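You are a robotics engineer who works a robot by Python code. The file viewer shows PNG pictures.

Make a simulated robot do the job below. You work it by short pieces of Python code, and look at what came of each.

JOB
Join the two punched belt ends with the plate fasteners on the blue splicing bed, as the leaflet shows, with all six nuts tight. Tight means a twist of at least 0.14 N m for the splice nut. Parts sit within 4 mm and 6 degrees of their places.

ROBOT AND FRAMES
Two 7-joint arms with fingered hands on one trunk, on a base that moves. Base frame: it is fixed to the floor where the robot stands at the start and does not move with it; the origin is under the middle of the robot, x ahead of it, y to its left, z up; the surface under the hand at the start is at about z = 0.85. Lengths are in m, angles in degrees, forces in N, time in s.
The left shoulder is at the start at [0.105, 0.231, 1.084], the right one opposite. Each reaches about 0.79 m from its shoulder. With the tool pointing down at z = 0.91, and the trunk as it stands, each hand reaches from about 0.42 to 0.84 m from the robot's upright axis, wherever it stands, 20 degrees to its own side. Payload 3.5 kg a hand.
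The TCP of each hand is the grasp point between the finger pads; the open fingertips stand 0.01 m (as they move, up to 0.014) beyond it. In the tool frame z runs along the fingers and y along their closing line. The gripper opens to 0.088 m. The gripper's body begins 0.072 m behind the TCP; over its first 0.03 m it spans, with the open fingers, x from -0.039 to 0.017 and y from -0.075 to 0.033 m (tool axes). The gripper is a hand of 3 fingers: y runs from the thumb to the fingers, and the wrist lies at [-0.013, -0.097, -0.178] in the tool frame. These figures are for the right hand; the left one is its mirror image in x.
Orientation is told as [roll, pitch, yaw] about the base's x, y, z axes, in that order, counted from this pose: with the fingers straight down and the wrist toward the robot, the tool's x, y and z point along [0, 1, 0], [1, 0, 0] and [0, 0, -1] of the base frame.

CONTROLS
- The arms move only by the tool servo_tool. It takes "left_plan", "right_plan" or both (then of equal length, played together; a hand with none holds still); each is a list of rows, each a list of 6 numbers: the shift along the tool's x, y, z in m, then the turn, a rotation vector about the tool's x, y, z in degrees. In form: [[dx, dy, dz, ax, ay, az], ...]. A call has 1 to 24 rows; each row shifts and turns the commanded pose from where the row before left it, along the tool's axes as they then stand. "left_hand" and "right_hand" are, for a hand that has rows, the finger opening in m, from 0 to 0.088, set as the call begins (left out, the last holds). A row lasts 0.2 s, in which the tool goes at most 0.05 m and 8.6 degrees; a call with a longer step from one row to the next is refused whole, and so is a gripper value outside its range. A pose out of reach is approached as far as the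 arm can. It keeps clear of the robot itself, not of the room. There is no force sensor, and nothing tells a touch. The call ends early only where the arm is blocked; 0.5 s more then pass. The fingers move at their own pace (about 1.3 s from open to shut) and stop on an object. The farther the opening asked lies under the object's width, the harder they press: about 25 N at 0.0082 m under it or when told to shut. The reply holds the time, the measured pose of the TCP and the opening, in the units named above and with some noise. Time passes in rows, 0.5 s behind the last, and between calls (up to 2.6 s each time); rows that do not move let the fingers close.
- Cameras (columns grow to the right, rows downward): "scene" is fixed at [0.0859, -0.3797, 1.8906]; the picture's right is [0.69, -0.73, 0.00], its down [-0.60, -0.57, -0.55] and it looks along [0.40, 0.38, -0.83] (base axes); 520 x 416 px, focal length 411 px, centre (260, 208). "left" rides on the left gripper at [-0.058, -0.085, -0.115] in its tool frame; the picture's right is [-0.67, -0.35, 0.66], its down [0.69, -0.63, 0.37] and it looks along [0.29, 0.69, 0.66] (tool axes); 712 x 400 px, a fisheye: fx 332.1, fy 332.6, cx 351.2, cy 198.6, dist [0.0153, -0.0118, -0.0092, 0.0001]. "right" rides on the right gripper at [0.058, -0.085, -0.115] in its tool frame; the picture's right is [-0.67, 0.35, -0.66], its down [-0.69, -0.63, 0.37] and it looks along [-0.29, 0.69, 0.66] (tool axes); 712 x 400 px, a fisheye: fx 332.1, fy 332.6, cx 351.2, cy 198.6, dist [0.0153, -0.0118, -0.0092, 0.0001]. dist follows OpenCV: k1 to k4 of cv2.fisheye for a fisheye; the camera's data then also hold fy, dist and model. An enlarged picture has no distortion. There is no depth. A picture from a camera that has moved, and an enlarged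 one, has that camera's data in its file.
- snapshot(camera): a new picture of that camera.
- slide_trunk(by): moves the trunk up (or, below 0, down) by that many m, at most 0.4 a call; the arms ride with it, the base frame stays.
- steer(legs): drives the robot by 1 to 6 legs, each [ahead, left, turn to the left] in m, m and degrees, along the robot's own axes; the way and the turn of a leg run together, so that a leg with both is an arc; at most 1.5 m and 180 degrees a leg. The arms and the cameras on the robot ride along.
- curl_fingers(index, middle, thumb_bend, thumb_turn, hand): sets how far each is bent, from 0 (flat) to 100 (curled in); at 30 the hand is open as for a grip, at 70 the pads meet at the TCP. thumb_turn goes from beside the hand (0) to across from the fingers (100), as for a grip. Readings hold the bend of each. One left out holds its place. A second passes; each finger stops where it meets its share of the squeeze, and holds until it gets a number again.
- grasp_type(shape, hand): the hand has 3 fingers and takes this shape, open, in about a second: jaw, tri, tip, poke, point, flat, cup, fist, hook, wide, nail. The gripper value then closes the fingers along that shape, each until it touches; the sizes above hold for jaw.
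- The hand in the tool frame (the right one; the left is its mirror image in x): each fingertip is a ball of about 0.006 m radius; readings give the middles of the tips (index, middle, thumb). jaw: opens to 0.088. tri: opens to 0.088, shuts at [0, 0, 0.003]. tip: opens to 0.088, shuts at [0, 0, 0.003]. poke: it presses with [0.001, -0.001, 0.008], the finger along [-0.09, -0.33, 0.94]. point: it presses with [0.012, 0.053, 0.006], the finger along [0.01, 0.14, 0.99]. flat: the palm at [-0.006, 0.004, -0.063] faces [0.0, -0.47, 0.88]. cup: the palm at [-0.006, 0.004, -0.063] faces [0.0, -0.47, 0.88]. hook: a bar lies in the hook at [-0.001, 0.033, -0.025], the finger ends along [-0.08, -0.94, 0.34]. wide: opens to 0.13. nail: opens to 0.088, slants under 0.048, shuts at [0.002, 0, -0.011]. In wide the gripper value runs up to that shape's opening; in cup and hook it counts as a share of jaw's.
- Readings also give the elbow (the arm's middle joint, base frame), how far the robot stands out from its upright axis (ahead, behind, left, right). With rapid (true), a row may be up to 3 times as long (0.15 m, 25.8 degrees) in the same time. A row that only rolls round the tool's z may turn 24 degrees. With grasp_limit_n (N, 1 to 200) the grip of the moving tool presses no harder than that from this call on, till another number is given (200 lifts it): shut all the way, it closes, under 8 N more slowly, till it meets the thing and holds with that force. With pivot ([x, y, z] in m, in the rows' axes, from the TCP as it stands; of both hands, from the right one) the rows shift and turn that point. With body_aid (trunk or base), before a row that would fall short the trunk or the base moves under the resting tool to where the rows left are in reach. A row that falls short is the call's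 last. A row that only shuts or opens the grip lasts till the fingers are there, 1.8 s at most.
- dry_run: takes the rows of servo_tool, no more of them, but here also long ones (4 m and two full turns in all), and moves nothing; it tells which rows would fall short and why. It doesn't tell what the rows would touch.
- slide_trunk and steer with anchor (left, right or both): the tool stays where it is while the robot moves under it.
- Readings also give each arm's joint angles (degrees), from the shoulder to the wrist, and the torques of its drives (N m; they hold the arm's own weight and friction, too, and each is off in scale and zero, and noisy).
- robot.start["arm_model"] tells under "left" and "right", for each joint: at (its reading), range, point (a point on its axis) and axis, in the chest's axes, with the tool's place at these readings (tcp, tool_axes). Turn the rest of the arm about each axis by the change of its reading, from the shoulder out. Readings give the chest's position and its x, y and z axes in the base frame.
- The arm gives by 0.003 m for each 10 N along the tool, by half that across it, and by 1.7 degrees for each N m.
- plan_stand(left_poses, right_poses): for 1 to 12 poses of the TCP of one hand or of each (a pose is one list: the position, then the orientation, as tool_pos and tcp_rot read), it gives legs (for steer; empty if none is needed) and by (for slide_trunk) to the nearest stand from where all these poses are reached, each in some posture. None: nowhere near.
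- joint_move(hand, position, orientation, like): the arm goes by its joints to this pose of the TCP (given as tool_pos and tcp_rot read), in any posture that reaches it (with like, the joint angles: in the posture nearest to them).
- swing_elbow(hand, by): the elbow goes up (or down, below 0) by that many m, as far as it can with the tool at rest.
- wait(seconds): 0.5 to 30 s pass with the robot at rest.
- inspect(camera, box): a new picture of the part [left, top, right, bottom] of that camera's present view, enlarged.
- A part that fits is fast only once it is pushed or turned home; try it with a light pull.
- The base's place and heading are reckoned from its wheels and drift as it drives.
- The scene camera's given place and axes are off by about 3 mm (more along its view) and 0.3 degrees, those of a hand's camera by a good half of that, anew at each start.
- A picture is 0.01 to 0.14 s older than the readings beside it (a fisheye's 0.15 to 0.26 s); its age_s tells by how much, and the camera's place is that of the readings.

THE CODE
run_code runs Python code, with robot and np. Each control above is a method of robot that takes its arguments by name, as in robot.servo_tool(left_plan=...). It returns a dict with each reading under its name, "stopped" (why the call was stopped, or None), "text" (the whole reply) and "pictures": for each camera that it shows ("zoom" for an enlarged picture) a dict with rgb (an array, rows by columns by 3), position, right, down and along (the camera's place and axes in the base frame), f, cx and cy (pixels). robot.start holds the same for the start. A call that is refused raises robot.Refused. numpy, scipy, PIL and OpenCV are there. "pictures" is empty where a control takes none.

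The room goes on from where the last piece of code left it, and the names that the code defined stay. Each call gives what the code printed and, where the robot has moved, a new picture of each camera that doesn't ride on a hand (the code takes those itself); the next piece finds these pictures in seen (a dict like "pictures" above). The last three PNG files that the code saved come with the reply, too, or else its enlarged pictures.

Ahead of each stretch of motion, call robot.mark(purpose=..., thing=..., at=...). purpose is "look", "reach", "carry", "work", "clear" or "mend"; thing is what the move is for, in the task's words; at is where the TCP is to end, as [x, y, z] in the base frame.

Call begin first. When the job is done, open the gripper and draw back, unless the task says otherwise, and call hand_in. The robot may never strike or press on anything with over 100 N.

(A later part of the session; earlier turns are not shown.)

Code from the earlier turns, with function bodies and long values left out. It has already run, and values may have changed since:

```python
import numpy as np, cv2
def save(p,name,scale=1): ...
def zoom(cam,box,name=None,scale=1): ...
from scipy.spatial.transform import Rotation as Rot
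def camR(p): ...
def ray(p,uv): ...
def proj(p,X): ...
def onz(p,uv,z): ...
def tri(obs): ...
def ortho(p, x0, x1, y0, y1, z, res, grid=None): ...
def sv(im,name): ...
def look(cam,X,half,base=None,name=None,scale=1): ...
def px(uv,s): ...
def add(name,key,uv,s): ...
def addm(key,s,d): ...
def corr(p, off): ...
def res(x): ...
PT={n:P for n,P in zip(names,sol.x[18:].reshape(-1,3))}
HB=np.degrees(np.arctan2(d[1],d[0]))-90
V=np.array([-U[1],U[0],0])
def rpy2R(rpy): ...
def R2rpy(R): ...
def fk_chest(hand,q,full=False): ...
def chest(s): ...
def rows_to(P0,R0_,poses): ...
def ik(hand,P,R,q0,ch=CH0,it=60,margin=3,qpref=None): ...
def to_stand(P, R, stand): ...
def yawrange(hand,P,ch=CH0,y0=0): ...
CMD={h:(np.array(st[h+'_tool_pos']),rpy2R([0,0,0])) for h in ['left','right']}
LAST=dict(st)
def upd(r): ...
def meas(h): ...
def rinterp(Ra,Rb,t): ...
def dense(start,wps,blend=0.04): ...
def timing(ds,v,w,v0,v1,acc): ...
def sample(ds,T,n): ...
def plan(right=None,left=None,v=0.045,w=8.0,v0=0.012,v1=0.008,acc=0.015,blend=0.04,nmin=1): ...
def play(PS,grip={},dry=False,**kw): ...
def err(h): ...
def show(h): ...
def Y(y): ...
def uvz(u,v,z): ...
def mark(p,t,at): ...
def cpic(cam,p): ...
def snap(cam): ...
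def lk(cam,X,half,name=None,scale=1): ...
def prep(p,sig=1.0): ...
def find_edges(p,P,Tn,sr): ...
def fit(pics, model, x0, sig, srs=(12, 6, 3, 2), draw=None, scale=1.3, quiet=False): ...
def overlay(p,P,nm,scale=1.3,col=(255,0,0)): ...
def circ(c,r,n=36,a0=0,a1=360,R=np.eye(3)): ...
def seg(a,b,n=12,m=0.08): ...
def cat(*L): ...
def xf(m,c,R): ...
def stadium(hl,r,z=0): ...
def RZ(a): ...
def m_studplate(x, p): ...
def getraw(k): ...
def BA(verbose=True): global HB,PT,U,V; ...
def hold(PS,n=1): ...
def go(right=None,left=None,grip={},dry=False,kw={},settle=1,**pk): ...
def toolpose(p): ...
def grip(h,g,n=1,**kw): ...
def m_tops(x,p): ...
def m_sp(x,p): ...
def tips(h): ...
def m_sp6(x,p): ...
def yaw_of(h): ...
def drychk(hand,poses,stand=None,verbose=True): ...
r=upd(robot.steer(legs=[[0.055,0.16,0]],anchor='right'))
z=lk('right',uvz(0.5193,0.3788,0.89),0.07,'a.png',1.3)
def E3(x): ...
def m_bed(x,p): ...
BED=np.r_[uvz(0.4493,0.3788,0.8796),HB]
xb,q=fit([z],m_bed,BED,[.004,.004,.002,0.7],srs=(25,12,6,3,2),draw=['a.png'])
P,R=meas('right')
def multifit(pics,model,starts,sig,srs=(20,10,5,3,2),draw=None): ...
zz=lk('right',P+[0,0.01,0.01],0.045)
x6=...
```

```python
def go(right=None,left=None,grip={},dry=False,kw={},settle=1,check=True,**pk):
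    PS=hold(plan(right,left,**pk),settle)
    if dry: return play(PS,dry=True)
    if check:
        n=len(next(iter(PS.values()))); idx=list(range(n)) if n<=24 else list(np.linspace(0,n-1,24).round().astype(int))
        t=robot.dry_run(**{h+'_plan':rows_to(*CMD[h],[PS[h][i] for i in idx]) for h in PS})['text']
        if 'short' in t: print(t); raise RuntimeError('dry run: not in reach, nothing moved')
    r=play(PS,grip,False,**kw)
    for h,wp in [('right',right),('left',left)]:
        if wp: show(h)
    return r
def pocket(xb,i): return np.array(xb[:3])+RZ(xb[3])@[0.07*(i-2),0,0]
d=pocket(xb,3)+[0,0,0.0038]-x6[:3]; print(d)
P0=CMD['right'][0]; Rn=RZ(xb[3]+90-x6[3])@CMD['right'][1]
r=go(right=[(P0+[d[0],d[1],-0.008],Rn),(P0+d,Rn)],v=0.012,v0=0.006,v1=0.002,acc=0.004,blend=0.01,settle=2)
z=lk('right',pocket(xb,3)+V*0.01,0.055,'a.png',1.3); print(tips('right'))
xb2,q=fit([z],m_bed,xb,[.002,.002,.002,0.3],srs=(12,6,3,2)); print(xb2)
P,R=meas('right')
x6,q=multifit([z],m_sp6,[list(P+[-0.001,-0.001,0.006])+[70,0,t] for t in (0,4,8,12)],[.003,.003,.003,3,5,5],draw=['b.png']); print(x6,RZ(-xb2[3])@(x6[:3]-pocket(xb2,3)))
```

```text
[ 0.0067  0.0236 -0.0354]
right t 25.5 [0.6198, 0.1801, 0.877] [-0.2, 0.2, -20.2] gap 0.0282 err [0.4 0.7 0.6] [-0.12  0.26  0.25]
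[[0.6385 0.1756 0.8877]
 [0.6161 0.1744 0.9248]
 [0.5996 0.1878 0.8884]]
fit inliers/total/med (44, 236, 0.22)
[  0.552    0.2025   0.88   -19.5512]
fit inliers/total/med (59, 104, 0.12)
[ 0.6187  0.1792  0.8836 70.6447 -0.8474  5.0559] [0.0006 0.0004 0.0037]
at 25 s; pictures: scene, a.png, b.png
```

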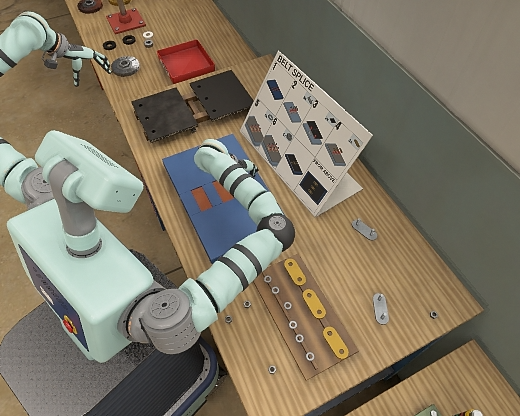

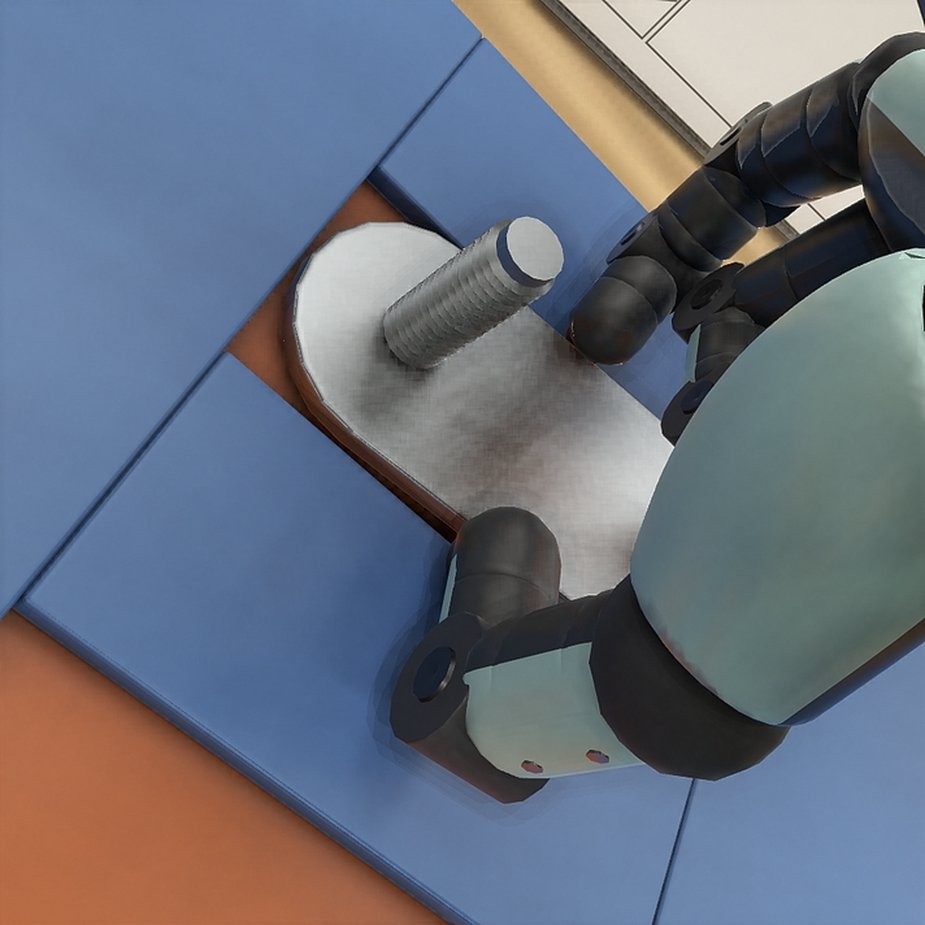

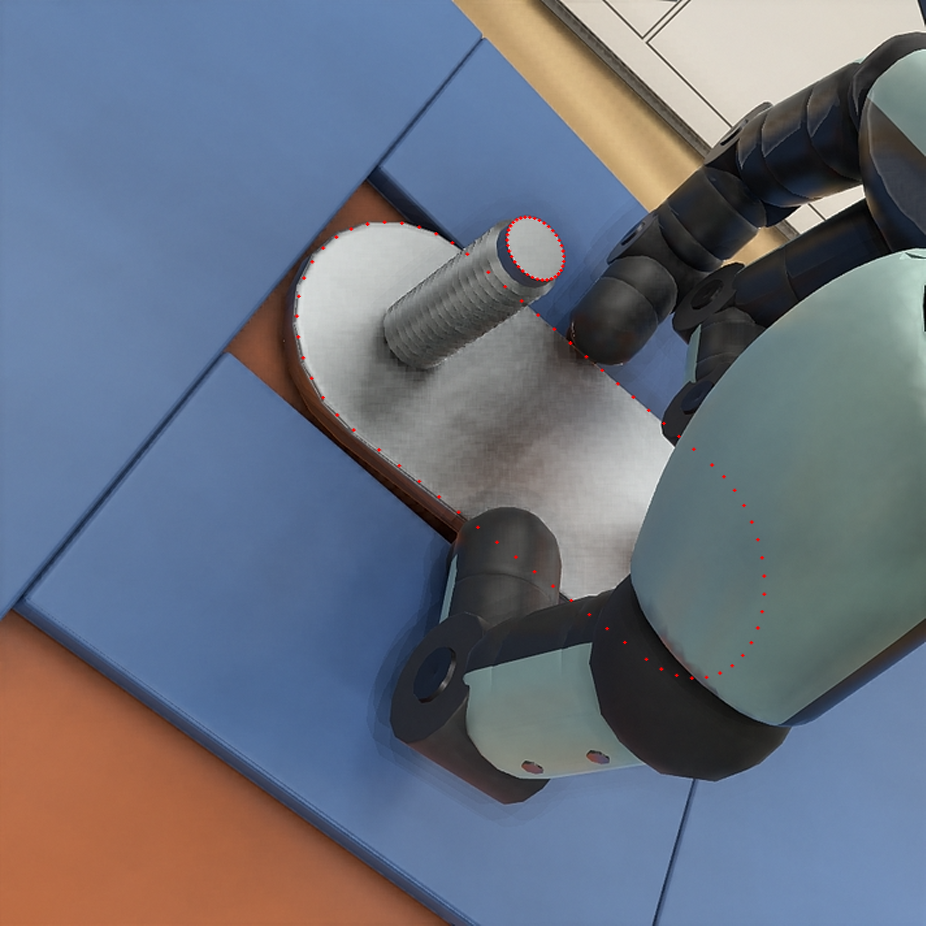

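```python
mark('clear','bottom plate with studs',CMD['right'][0]+[0,0,0.04])
r=grip('right',0.044,n=2)
z=lk('right',pocket(xb,3)+V*0.01,0.055,'a.png',1.3)
x6,q=multifit([z],m_sp6,[list(pocket(xb2,3))+[70,0,t] for t in (0,3)],[.003,.003,.003,3,5,5],draw=['b.png']); print(x6,RZ(-xb2[3])@(x6[:3]-pocket(xb2,3))); print(LAST['right_fingertips'])
```

```text
right t 26.8 [0.6199, 0.18, 0.8767] [-0.2, 0.2, -20.2] gap 0.0428 err [0.5 0.6 0.3] [-0.12  0.26  0.25]
[58.0, 93.0, 38.0, 100.0] [[0.0014, 0.0275, -0.0113], [-0.0082, -0.0033, -0.0398], [0.0001, -0.0295, -0.0108]]
fit inliers/total/med (63, 104, 0.09)
[ 0.6184  0.1789  0.8803 69.6711 -0.7952  0.4311] [0.0005 0.     0.0003]
[[0.0014, 0.0275, -0.0113], [-0.0082, -0.0033, -0.0398], [0.0001, -0.0295, -0.0108]]
at 27 s; pictures: scene, a.png, b.png
```

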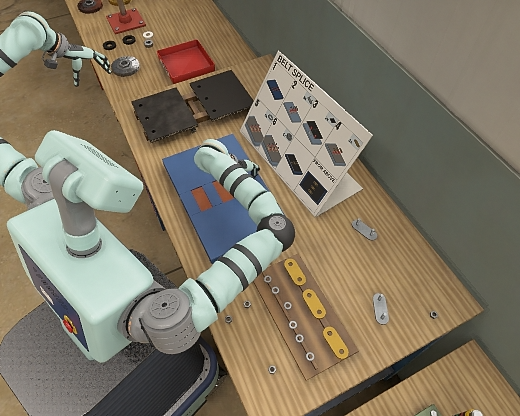

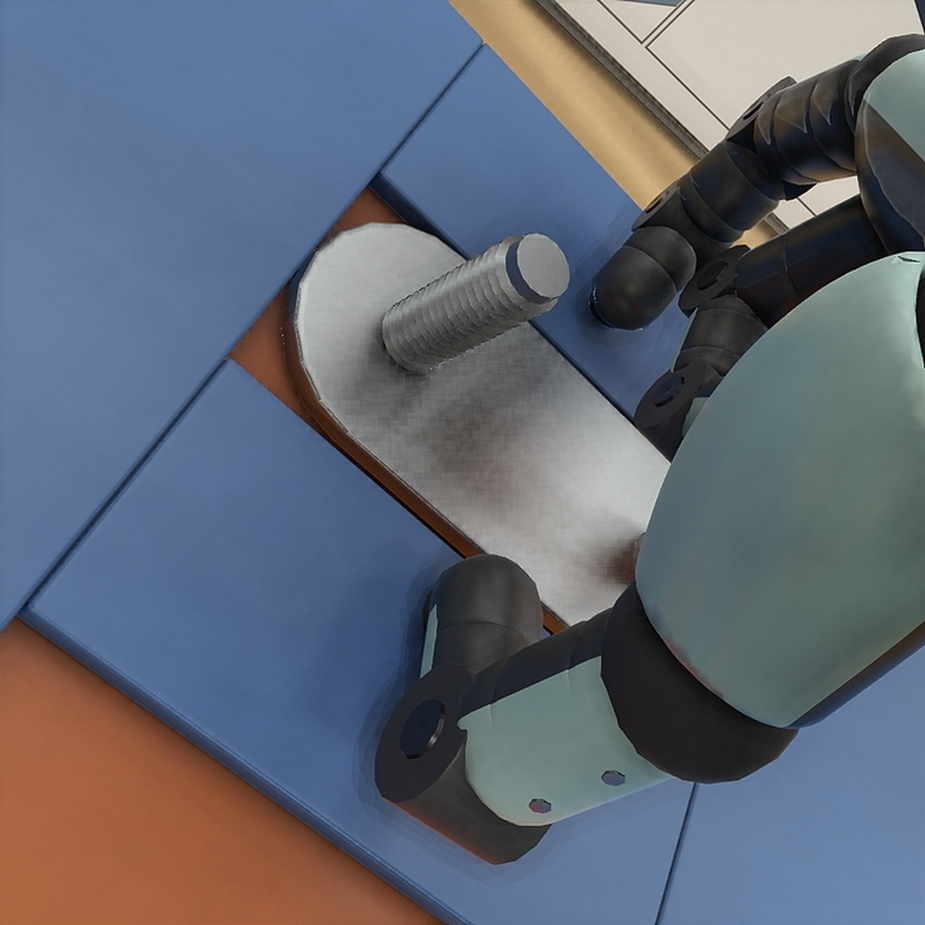

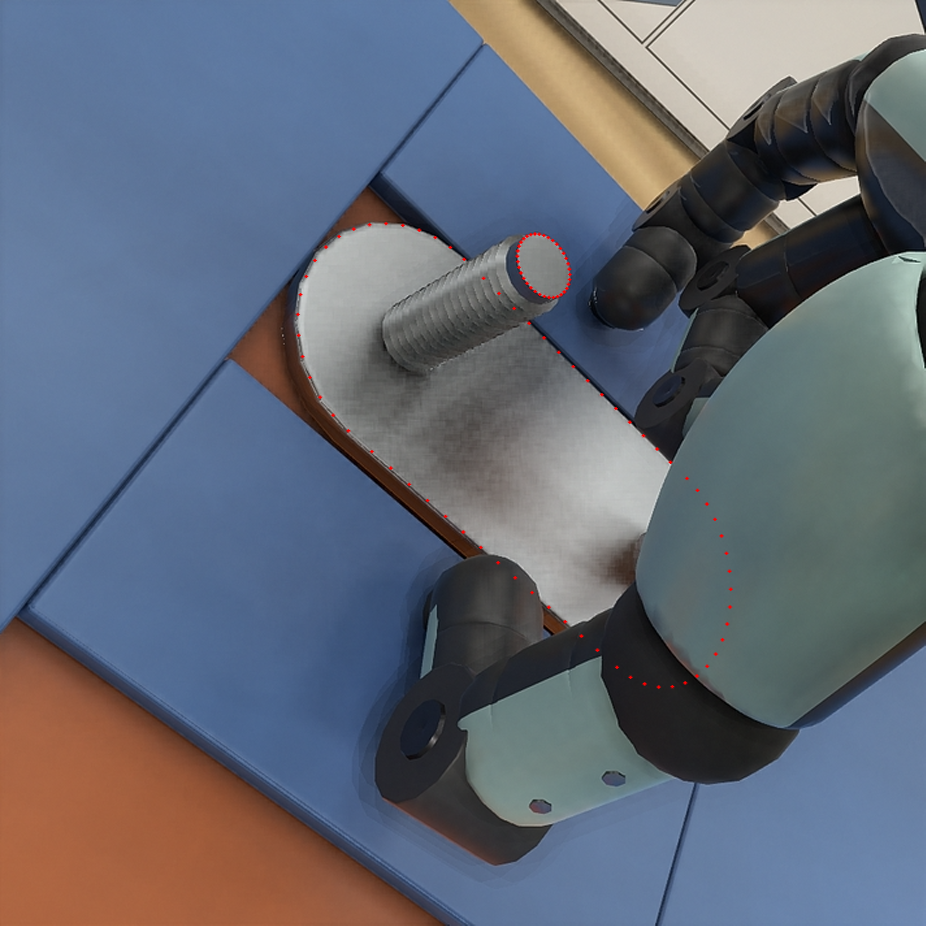

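```python
PA=(PT['A1']+PT['A2'])/2; dA=PT['A1']-PT['A2']; aA=np.degrees(np.arctan2(dA[1],dA[0]))
mark('reach','bottom plate with studs',[PA[0],PA[1],0.845])
P0,R_=CMD['right']
r=go(right=[(P0+[0,0,0.052],R_),(uvz(0.56,0.14,0.93),Y(-12)),([PA[0]+0.001,PA[1]+0.001,0.91],Y(aA-90)),([PA[0]+0.001,PA[1]+0.001,0.875],Y(aA-90))],blend=[0.015,0.06,0.02],v1=0.005,settle=2)
def m_sp1(x,p): return xf(cat(circ([0.025,0,0.028],0.0039),stadium(0.025,0.0164,0)),x[:3],RZ(x[3]))
z=lk('right',[PA[0],PA[1]+0.005,0.865],0.05)
x,q=fit([z],m_sp1,[PA[0],PA[1],0.853,aA],[.003,.003,.003,3],srs=(20,10,5,3,2),draw=['b.png']); print(x); print(tips('right'),LAST['right_fingertips'])
```

```text
right t 30.3 [0.7499, -0.186, 0.876] [-0.1, 0.1, -1.5] gap 0.0428 err [ 1.9 -0.7  1. ] [-0.1   0.1  -0.07]
fit inliers/total/med (54, 104, 0.3)
[ 0.7473 -0.1867  0.8543 89.0851]
[[ 0.7781 -0.186   0.8873]
 [ 0.7465 -0.194   0.9158]
 [ 0.7204 -0.1851  0.8869]] [[0.0007, 0.0282, -0.0114], [-0.0082, -0.0033, -0.0398], [0.0001, -0.0295, -0.0108]]
at 30 s; pictures: scene, b.png
```

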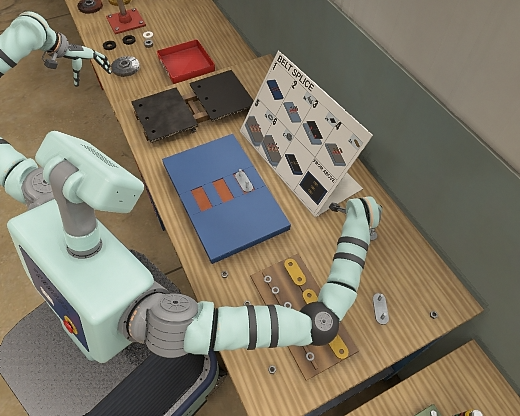

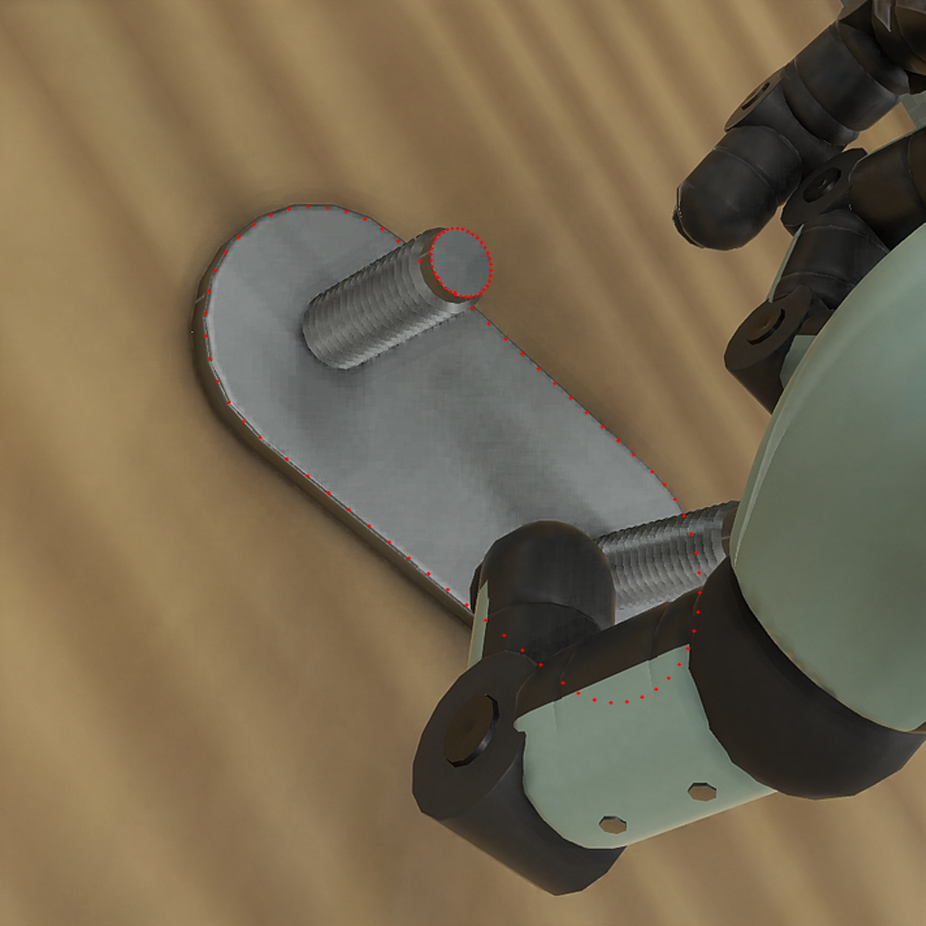

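```python
def nail_pick(h,c,zsurf,yaw,nclose=4,force=5,lift=0.024,zoff=0.0045,ty=-0.0008):
    t=tips(h); mid=(t[0]+t[2])/2
    d=np.array([c[0],c[1],zsurf+zoff])-mid; print('shift',d)
    P0=CMD[h][0]; Rn=RZ(yaw-LAST[h+'_tcp_rot'][2])@CMD[h][1]
    go(**{h:[(P0+[d[0],d[1],0.45*d[2]],Rn),(P0+d,Rn)]},v=0.012,v1=0.003,acc=0.005,blend=0.006,settle=0)
    grip(h,0.0,n=nclose,grasp_limit_n=force)
def to_pocket(i,xb,ang):
    yw=yaw_of('right')+(xb[3]+90-ang); P0,R_=CMD['right']; Pp=pocket(xb,i)+[0.001,0.001,0.022]
    return yw,P0,R_,Pp
nail_pick('right',x[:2],x[2]-0.003,x[3]-90)
mark('carry','bottom plate with studs',pocket(xb,2)+[0,0,-0.003])
r=go(right=[(CMD['right'][0]+[0,0,0.024],CMD['right'][1])],v=0.008,v0=0.005,v1=0.008,settle=0)
assert LAST['right_finger_gap']>0.024
yw,P0,R_,Pp=to_pocket(2,xb,x[3])
r=go(right=[(P0+[-0.01,0,0.045],R_),(uvz(0.53,0.14,0.92),Y(yw+5)),(Pp+[0,0,0.015],Y(yw)),(Pp,Y(yw))],v=0.035,acc=0.008,v0=0.008,v1=0.004,blend=[0.03,0.08,0.02],settle=2)
def over_pocket(i,tilts=(-10,-5,0,5,10,15)):
    z=lk('right',pocket(xb,i)+V*0.01+[0,0,0.012],0.062)
    xb2,q=fit([z],m_bed,xb,[.002,.002,.002,0.3],srs=(16,8,4,2),draw=['a.png']); print(xb2)
    P,R=meas('right')
    x6,q=multifit([z],m_sp6,[list(P+[-0.001,-0.001,0.006])+[70,0,t] for t in tilts],[.003,.003,.003,3,5,5],draw=['b.png']); print(x6,RZ(-xb2[3])@(x6[:3]-pocket(xb2,i)))
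    return xb2,x6
xb2,x6=over_pocket(2)
```

```text
shift [-0.002  -0.0012 -0.0313]
right t 31.5 [0.7457, -0.1869, 0.8452] [-0.1, 0.1, -1.1] gap 0.0429 err [-0.3 -0.4  1.5] [-0.1   0.1  -0.25]
right t 32.8 [0.746, -0.1871, 0.845] [-0.1, 0.1, -1.1] gap 0.0296 err [ 0.  -0.6  1.3] [-0.1   0.1  -0.25]
[69.0, 96.0, 46.0, 100.0] [[0.0014, 0.0194, -0.0113], [-0.0082, -0.0035, -0.0435], [0.0016, -0.0226, -0.0125]]
right t 34.6 [0.7454, -0.1865, 0.8679] [-0.1, 0.1, -1.1] gap 0.0273 err [-0.6  0.   0.2] [-0.1   0.1  -0.25]
right t 39.3 [0.5525, 0.2038, 0.9019] [-0.1, 0.1, -19.7] gap 0.0267 err [-0.4  0.6  0.6] [-0.06  0.13  0.2 ]
fit inliers/total/med (74, 236, 0.38)
[  0.5523   0.2008   0.8792 -19.8934]
fit inliers/total/med (58, 104, 0.11)
[ 0.5525  0.2045  0.9071 71.306  -0.3321 11.1817] [-0.0011  0.0036  0.0279]
at 39 s; pictures: scene, a.png, b.png
```

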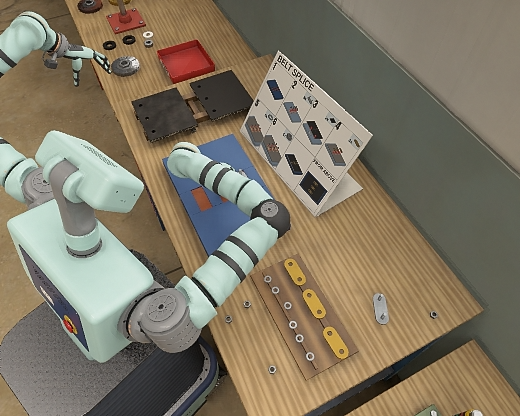

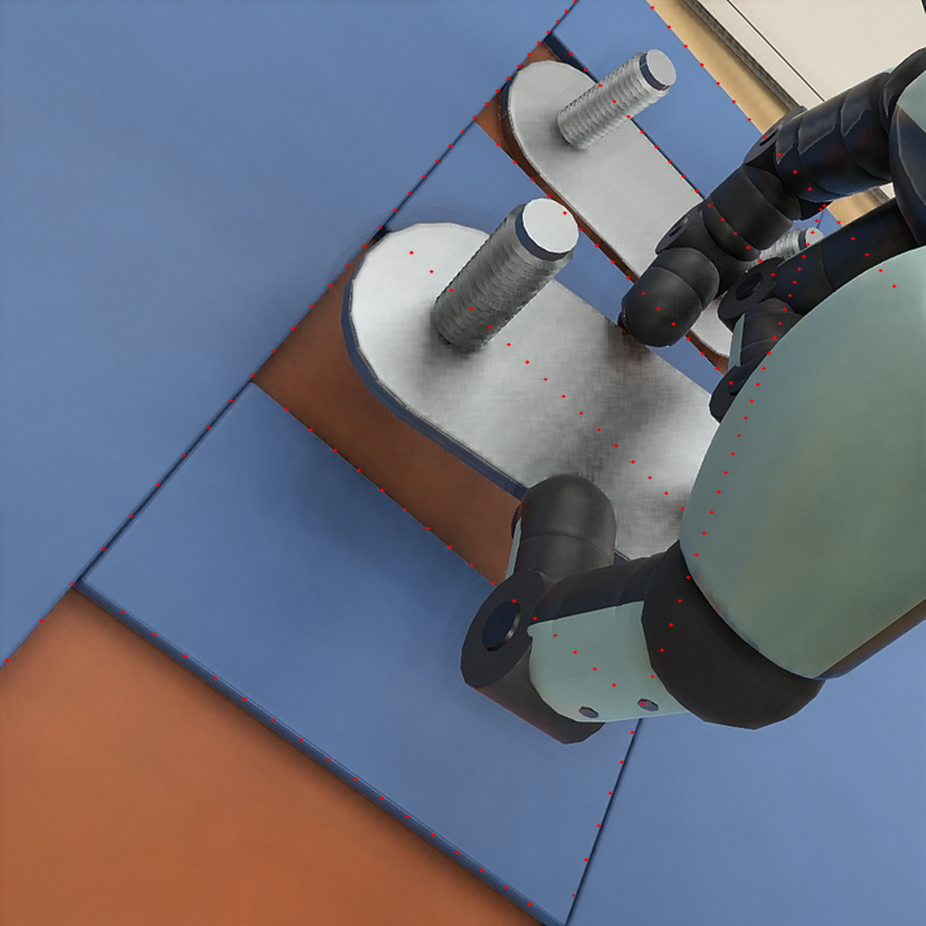

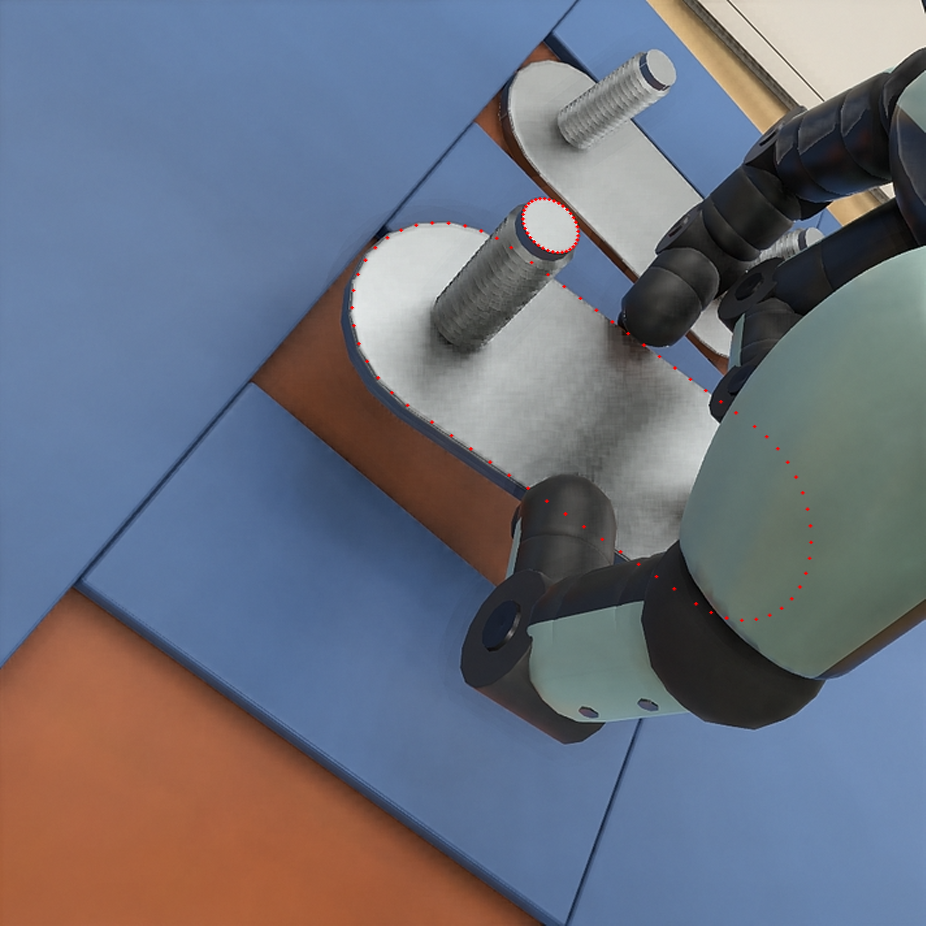

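```python
def lower_plate(i,xb2,x6):
    d=pocket(xb2,i)+[0,0,0.0035]-x6[:3]; print(d)
    P0=CMD['right'][0]; Rn=RZ(xb2[3]+90-x6[3])@CMD['right'][1]
    go(right=[(P0+[d[0],d[1],-0.008],Rn),(P0+d,Rn)],v=0.010,v0=0.006,v1=0.002,acc=0.004,blend=0.006,settle=1)
lower_plate(2,xb2,x6)
xb2,x6=over_pocket(2,(0,3,6))
e=RZ(-xb2[3])@(x6[:3]-pocket(xb2,2))
if abs(e[0])<0.001 and abs(e[1])<0.001:
    mark('clear','bottom plate with studs',CMD['right'][0]+[0,0,0.04])
    grip('right',0.044,n=2); xb2,x6=over_pocket(2,(0,3))
```

```text
[-0.0002 -0.0037 -0.0244]
right t 40.6 [0.5522, 0.1991, 0.8781] [-0.2, 0.2, -21.1] gap 0.0267 err [-0.5 -0.3  1.3] [-0.11  0.26 -0.  ]
fit inliers/total/med (74, 236, 0.21)
[  0.5521   0.2021   0.8798 -19.9593]
fit inliers/total/med (60, 104, 0.08)
[ 0.5525  0.2001  0.8844 70.3286 -0.5005  6.3199] [ 0.0011 -0.0017  0.0046]
at 41 s; pictures: scene, a.png, b.png
```

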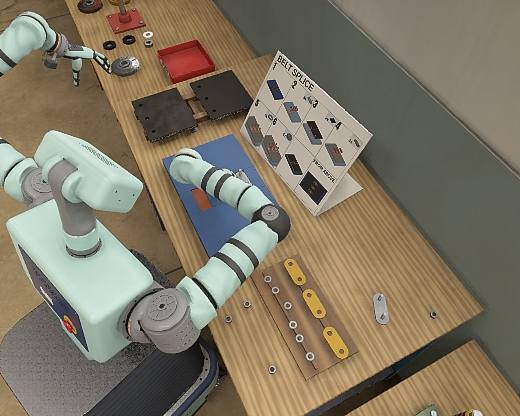

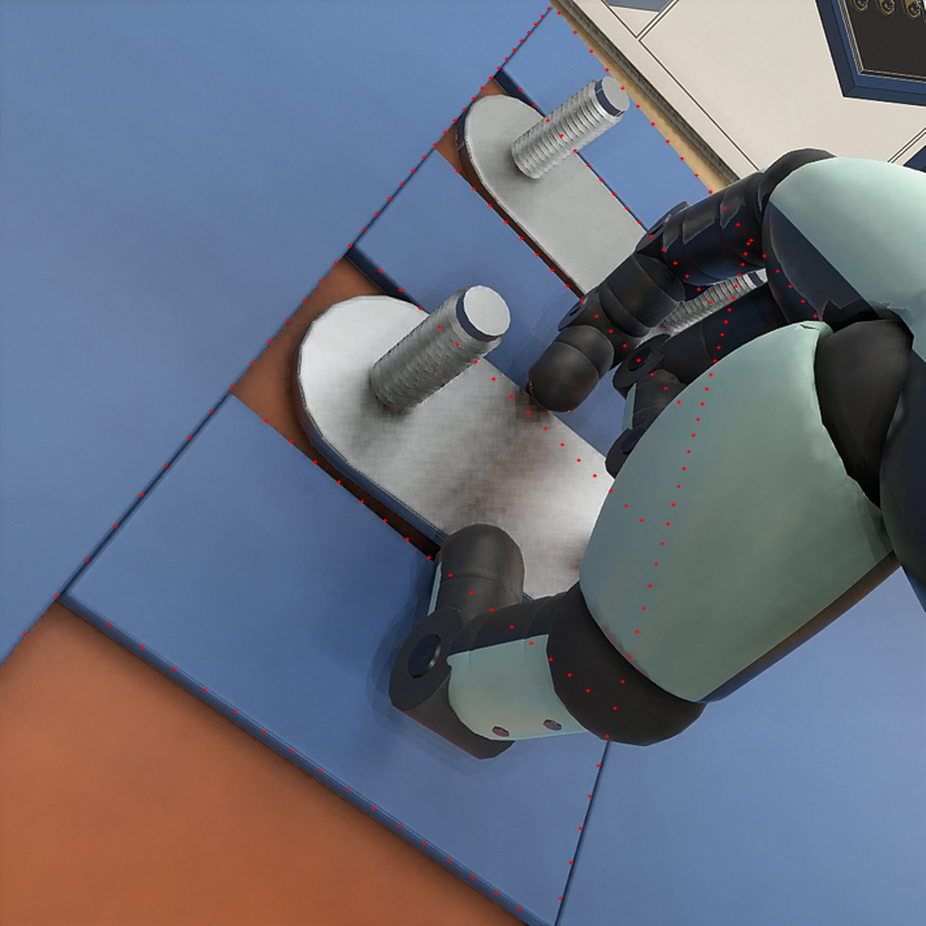

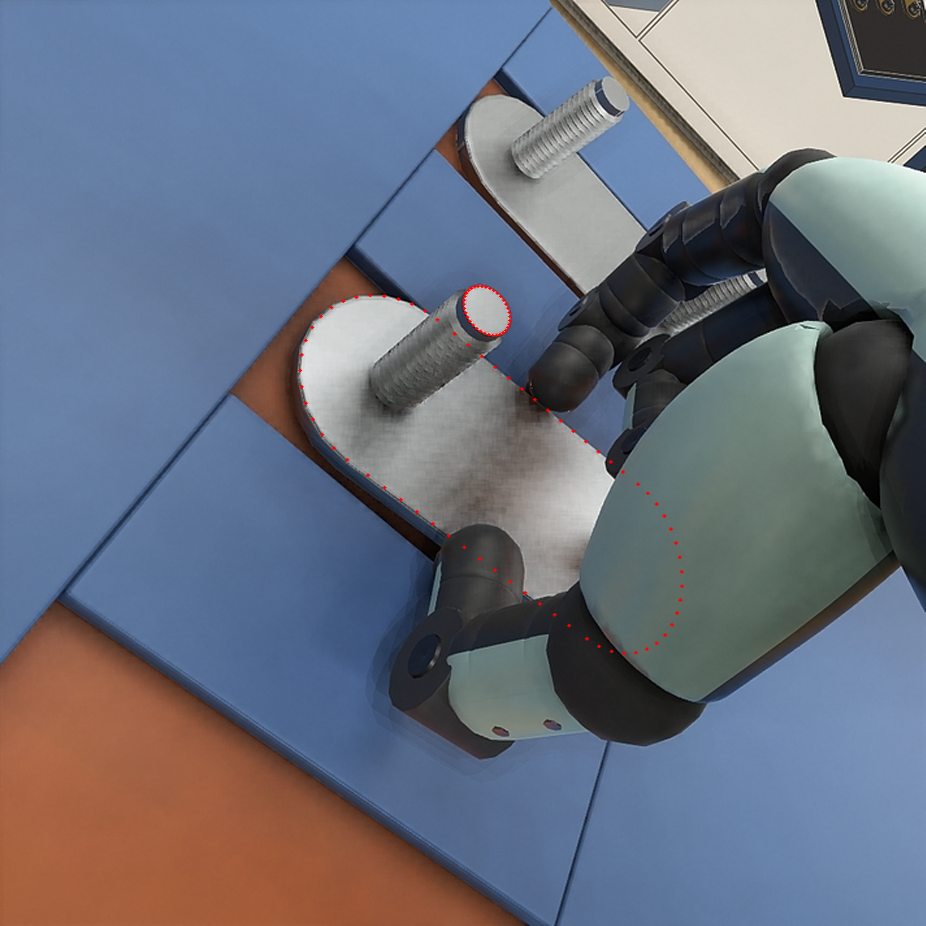

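```python
def trim_plate(i,xb2,x6):
    e=x6[:3]-pocket(xb2,i); d=-e+[0,0,0.0037]
    go(right=[(CMD['right'][0]+d,CMD['right'][1])],v=0.002,settle=1)
trim_plate(2,xb2,x6)
xb2,x6=over_pocket(2,(0,3,6))
e=RZ(-xb2[3])@(x6[:3]-pocket(xb2,2))
if abs(e[0])<0.001 and abs(e[1])<0.001:
    mark('clear','bottom plate with studs',CMD['right'][0]+[0,0,0.04])
    grip('right',0.044,n=2); xb2,x6=over_pocket(2,(0,3))
```

```text
right t 41.3 [0.5523, 0.2021, 0.8776] [-0.2, 0.2, -21.1] gap 0.0267 err [0.  0.6 1.7] [-0.11  0.26 -0.  ]
fit inliers/total/med (68, 236, 0.22)
[  0.5513   0.2031   0.8798 -19.9551]
fit inliers/total/med (60, 104, 0.11)
[ 0.552   0.2024  0.8829 70.1638 -0.6316  4.5936] [ 0.0009 -0.0004  0.0031]
right t 42.7 [0.5524, 0.2025, 0.8773] [-0.2, 0.2, -21.1] gap 0.0429 err [0.1 1.  1.4] [-0.11  0.26 -0.  ]
[56.0, 93.0, 38.0, 100.0] [[-0.0005, 0.0276, -0.0102], [-0.0084, -0.0022, -0.0398], [0.0009, -0.029, -0.0114]]
fit inliers/total/med (65, 236, 0.26)
[  0.5513   0.2023   0.8797 -19.9436]
fit inliers/total/med (64, 104, 0.1)
[ 0.5521  0.2027  0.8798 69.583  -0.8842  0.2601] [0.0006 0.0007 0.0001]
at 43 s; pictures: scene, a.png, b.png
```

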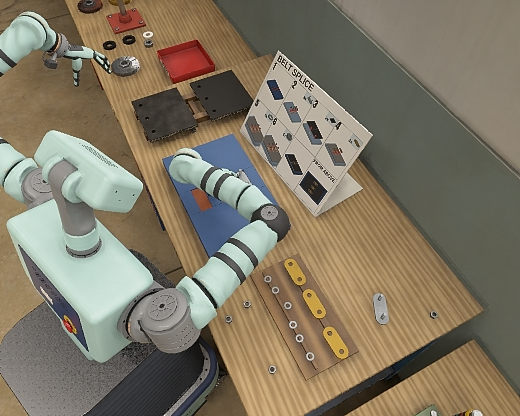

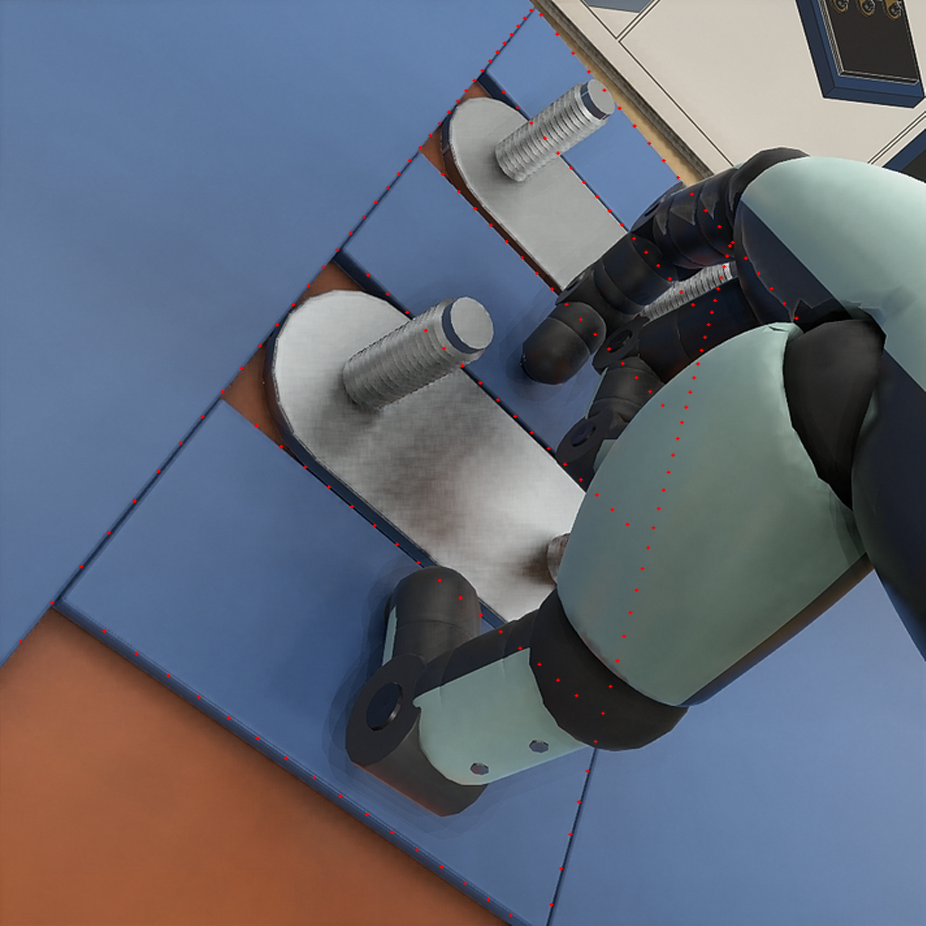

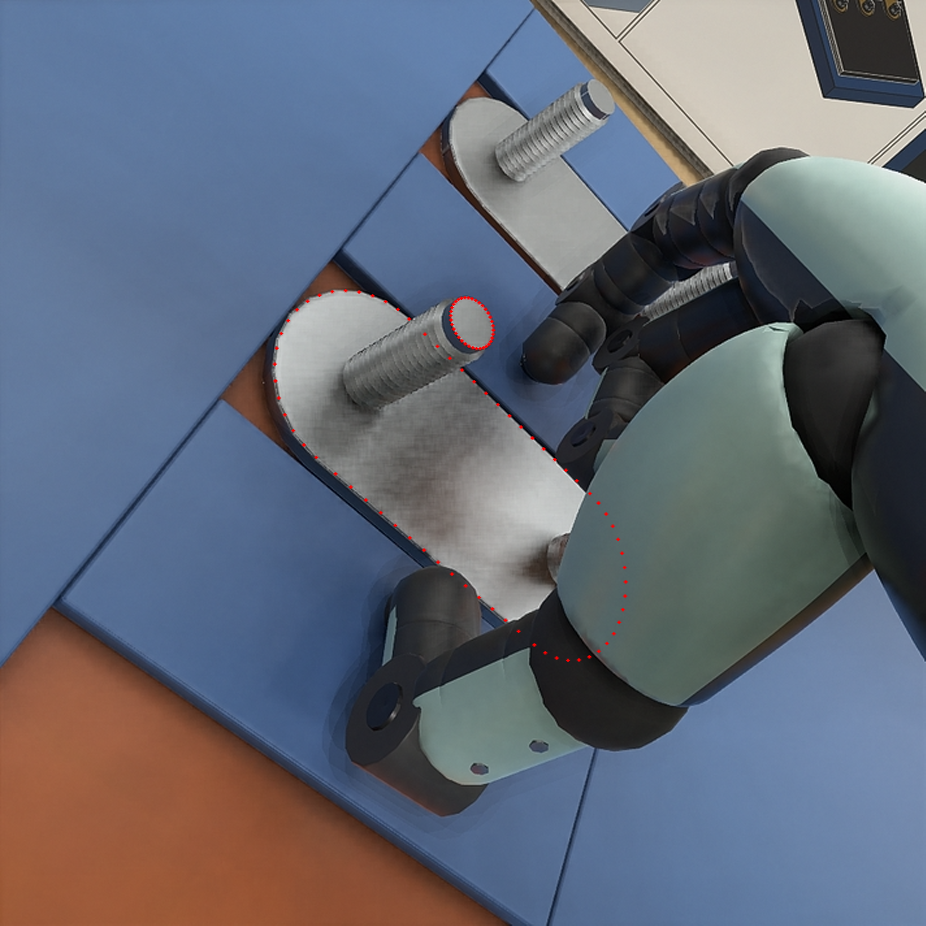

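```python
PC=(PT['C1']+PT['C2'])/2; aC=42.35
mark('reach','bottom plate with studs',[PC[0],PC[1],0.845])
P0,R_=CMD['right']
r=go(right=[(P0+[0,0,0.055],R_),([PC[0]+0.001,PC[1]+0.001,0.925],Y(aC-90)),([PC[0]+0.001,PC[1]+0.001,0.875],Y(aC-90))],blend=[0.015,0.03],v1=0.005,settle=2)
z=lk('right',[PC[0],PC[1]+0.005,0.865],0.05)
x,q=fit([z],m_sp1,[PC[0],PC[1],0.853,aC],[.003,.003,.003,3],srs=(20,10,5,3,2),draw=['b.png']); print(x); print(tips('right'),LAST['right_fingertips'])
```

```text
right t 47.2 [0.5816, -0.3555, 0.8768] [0.0, 0.1, -47.6] gap 0.0434 err [ 0.7 -0.6  1.8] [0.07 0.07 0.05]
fit inliers/total/med (61, 104, 0.24)
[ 0.5818 -0.3558  0.8546 43.351 ]
[[ 0.5999 -0.3762  0.887 ]
 [ 0.574  -0.3596  0.9166]
 [ 0.5627 -0.3335  0.8883]] [[-0.0005, 0.0276, -0.0102], [-0.0084, -0.0022, -0.0398], [0.0009, -0.029, -0.0114]]
at 47 s; pictures: scene, b.png
```

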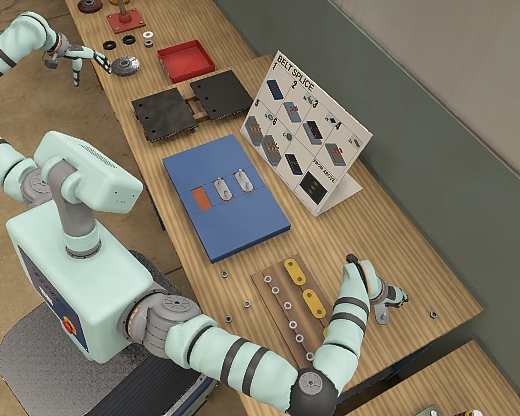

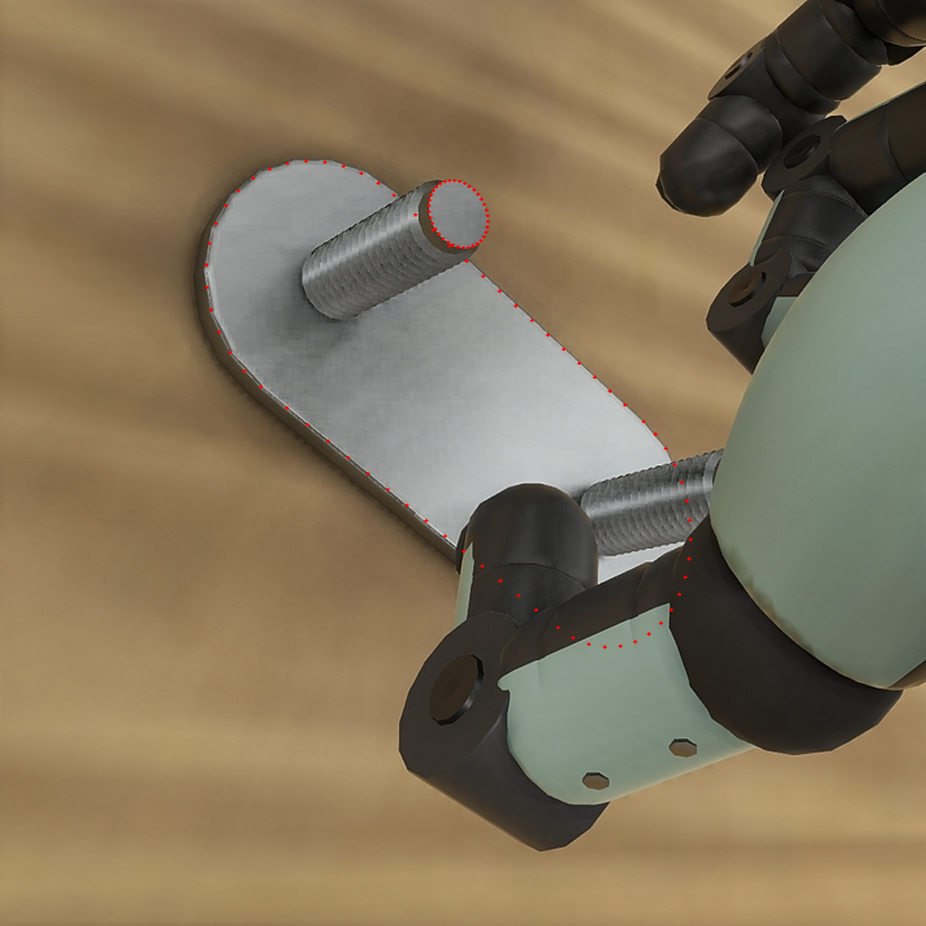

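```python
x[3]=42.7
nail_pick('right',x[:2],x[2]-0.003,x[3]-90)
mark('carry','bottom plate with studs',pocket(xb,1)+[0,0,-0.003])
r=go(right=[(CMD['right'][0]+[0,0,0.024],CMD['right'][1])],v=0.008,v0=0.005,v1=0.008,settle=0)
assert LAST['right_finger_gap']>0.024
yw,P0,R_,Pp=to_pocket(1,xb,x[3]); Pp=Pp-[0.0005,0.0015,0]
r=go(right=[(P0+[0,0,0.05],R_),(Pp+[0,0,0.02],Y(yw)),(Pp,Y(yw))],v=0.04,acc=0.008,v0=0.008,v1=0.004,blend=[0.03,0.025],settle=2)
xb2,x6=over_pocket(1)
```

```text
shift [ 0.0006 -0.0009 -0.0315]
right t 48.5 [0.5811, -0.3549, 0.8464] [-0.1, -0.2, -47.5] gap 0.0434 err [-0.4  0.9  2.9] [-0.21 -0.06 -0.15]
right t 49.8 [0.5818, -0.3551, 0.8443] [-0.1, -0.1, -47.5] gap 0.03 err [0.3 0.7 0.8] [-0.14  0.01 -0.15]
[70.0, 95.0, 45.0, 100.0] [[0.0008, 0.0193, -0.0109], [-0.0084, -0.0031, -0.0425], [0.0007, -0.0227, -0.012]]
right t 51.0 [0.5805, -0.3549, 0.8695] [-0.1, 0.1, -47.5] gap 0.0288 err [-1.   0.9  2. ] [ 0.01  0.14 -0.15]
right t 56.6 [0.4869, 0.2263, 0.9024] [-0.1, 0.2, -20.1] gap 0.0 err [0.3 0.7 1.1] [-0.03  0.22 -0.08]
fit inliers/total/med (88, 236, 0.17)
[  0.5508   0.2014   0.8805 -19.9685]
fit inliers/total/med (13, 104, 0.23)
[  0.488    0.2274   0.9061  63.8439  -7.5573 -10.7461] [0.0021 0.0031 0.0257]
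at 57 s; pictures: scene, a.png, b.png
```

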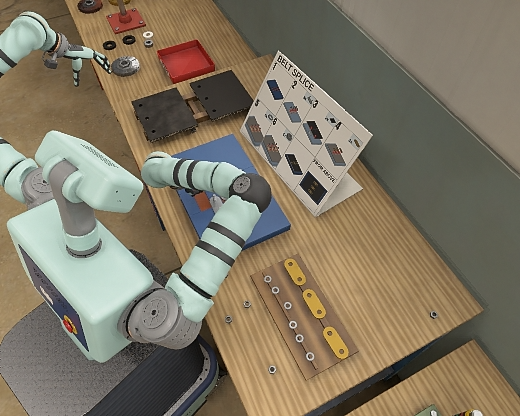

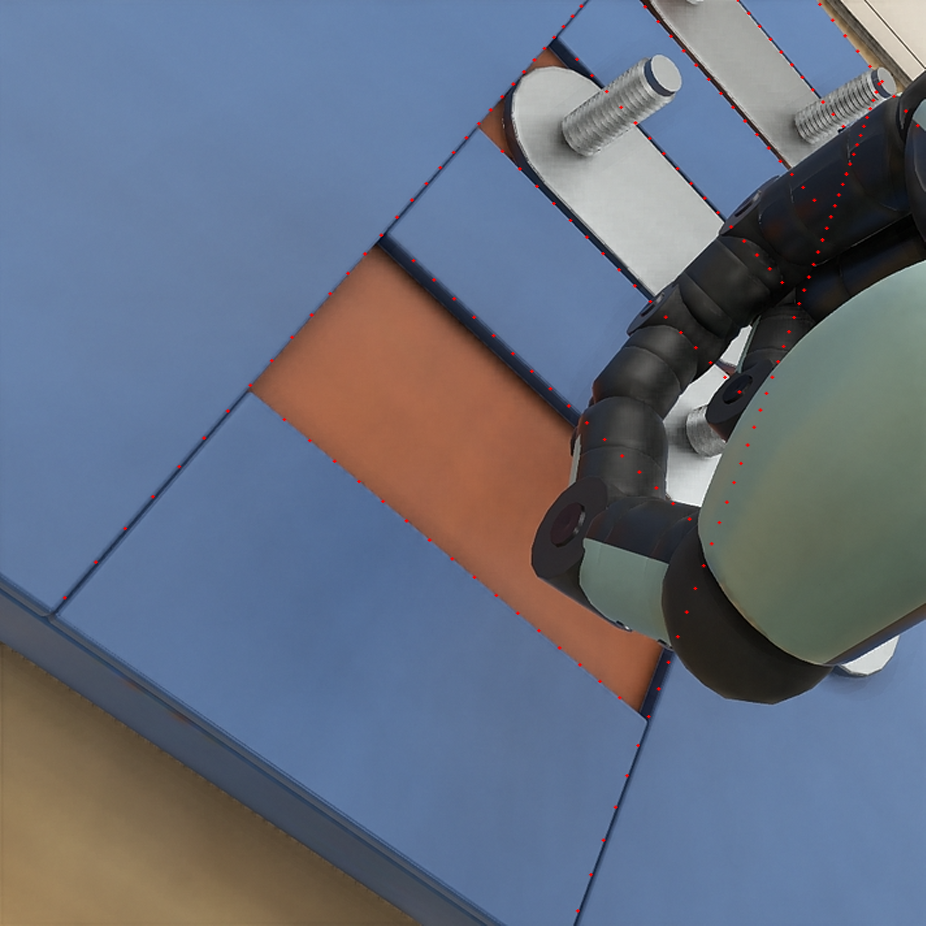

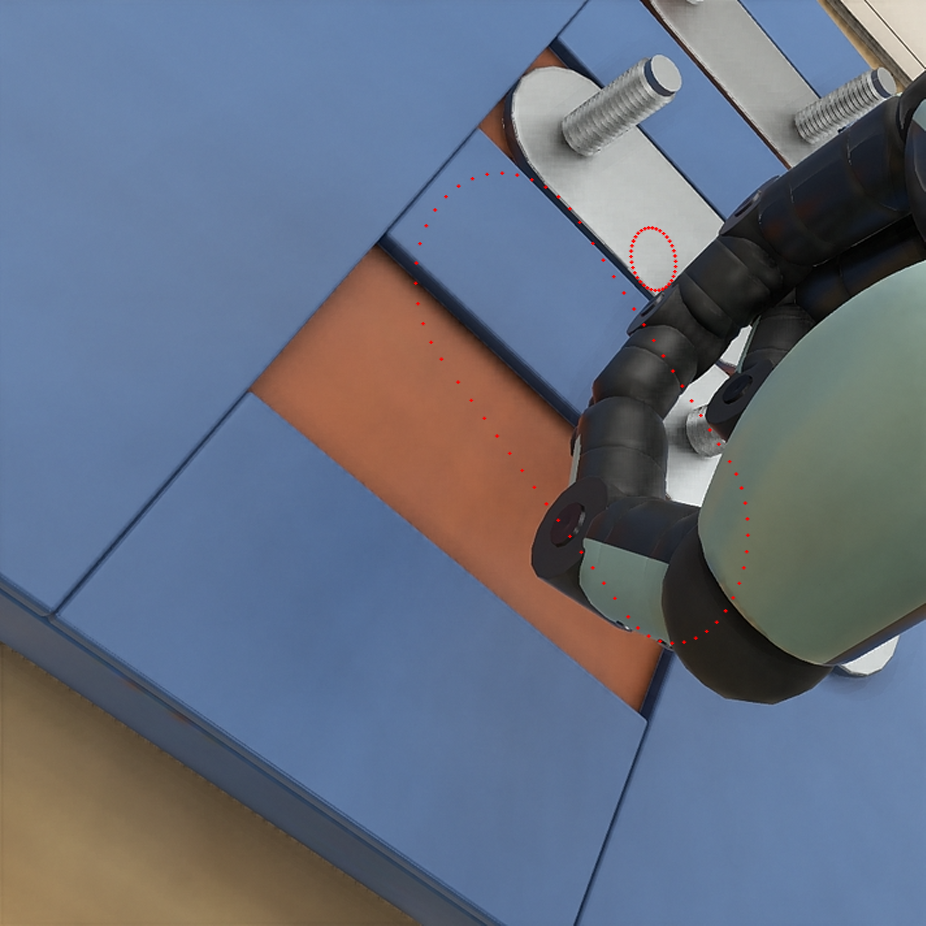

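```python
zs=lk('scene',uvz(0.42,0.33,0.89),0.12,'a.png',2)
zl=lk('left',uvz(0.42,0.35,0.89),0.09,'b.png',1.3)
print(LAST['right_joint angles'],LAST['right_elbow'])
sv(ortho(z,0.43,0.58,0.1,0.3,0.883,0.0002,0.01),'c.png')
```

```text
[122.8, 22.6, -89.3, 108.7, 114.6, -116.2, 170.9] [0.4461, -0.0222, 1.171]
at 57 s; pictures: a.png, b.png, c.png
```

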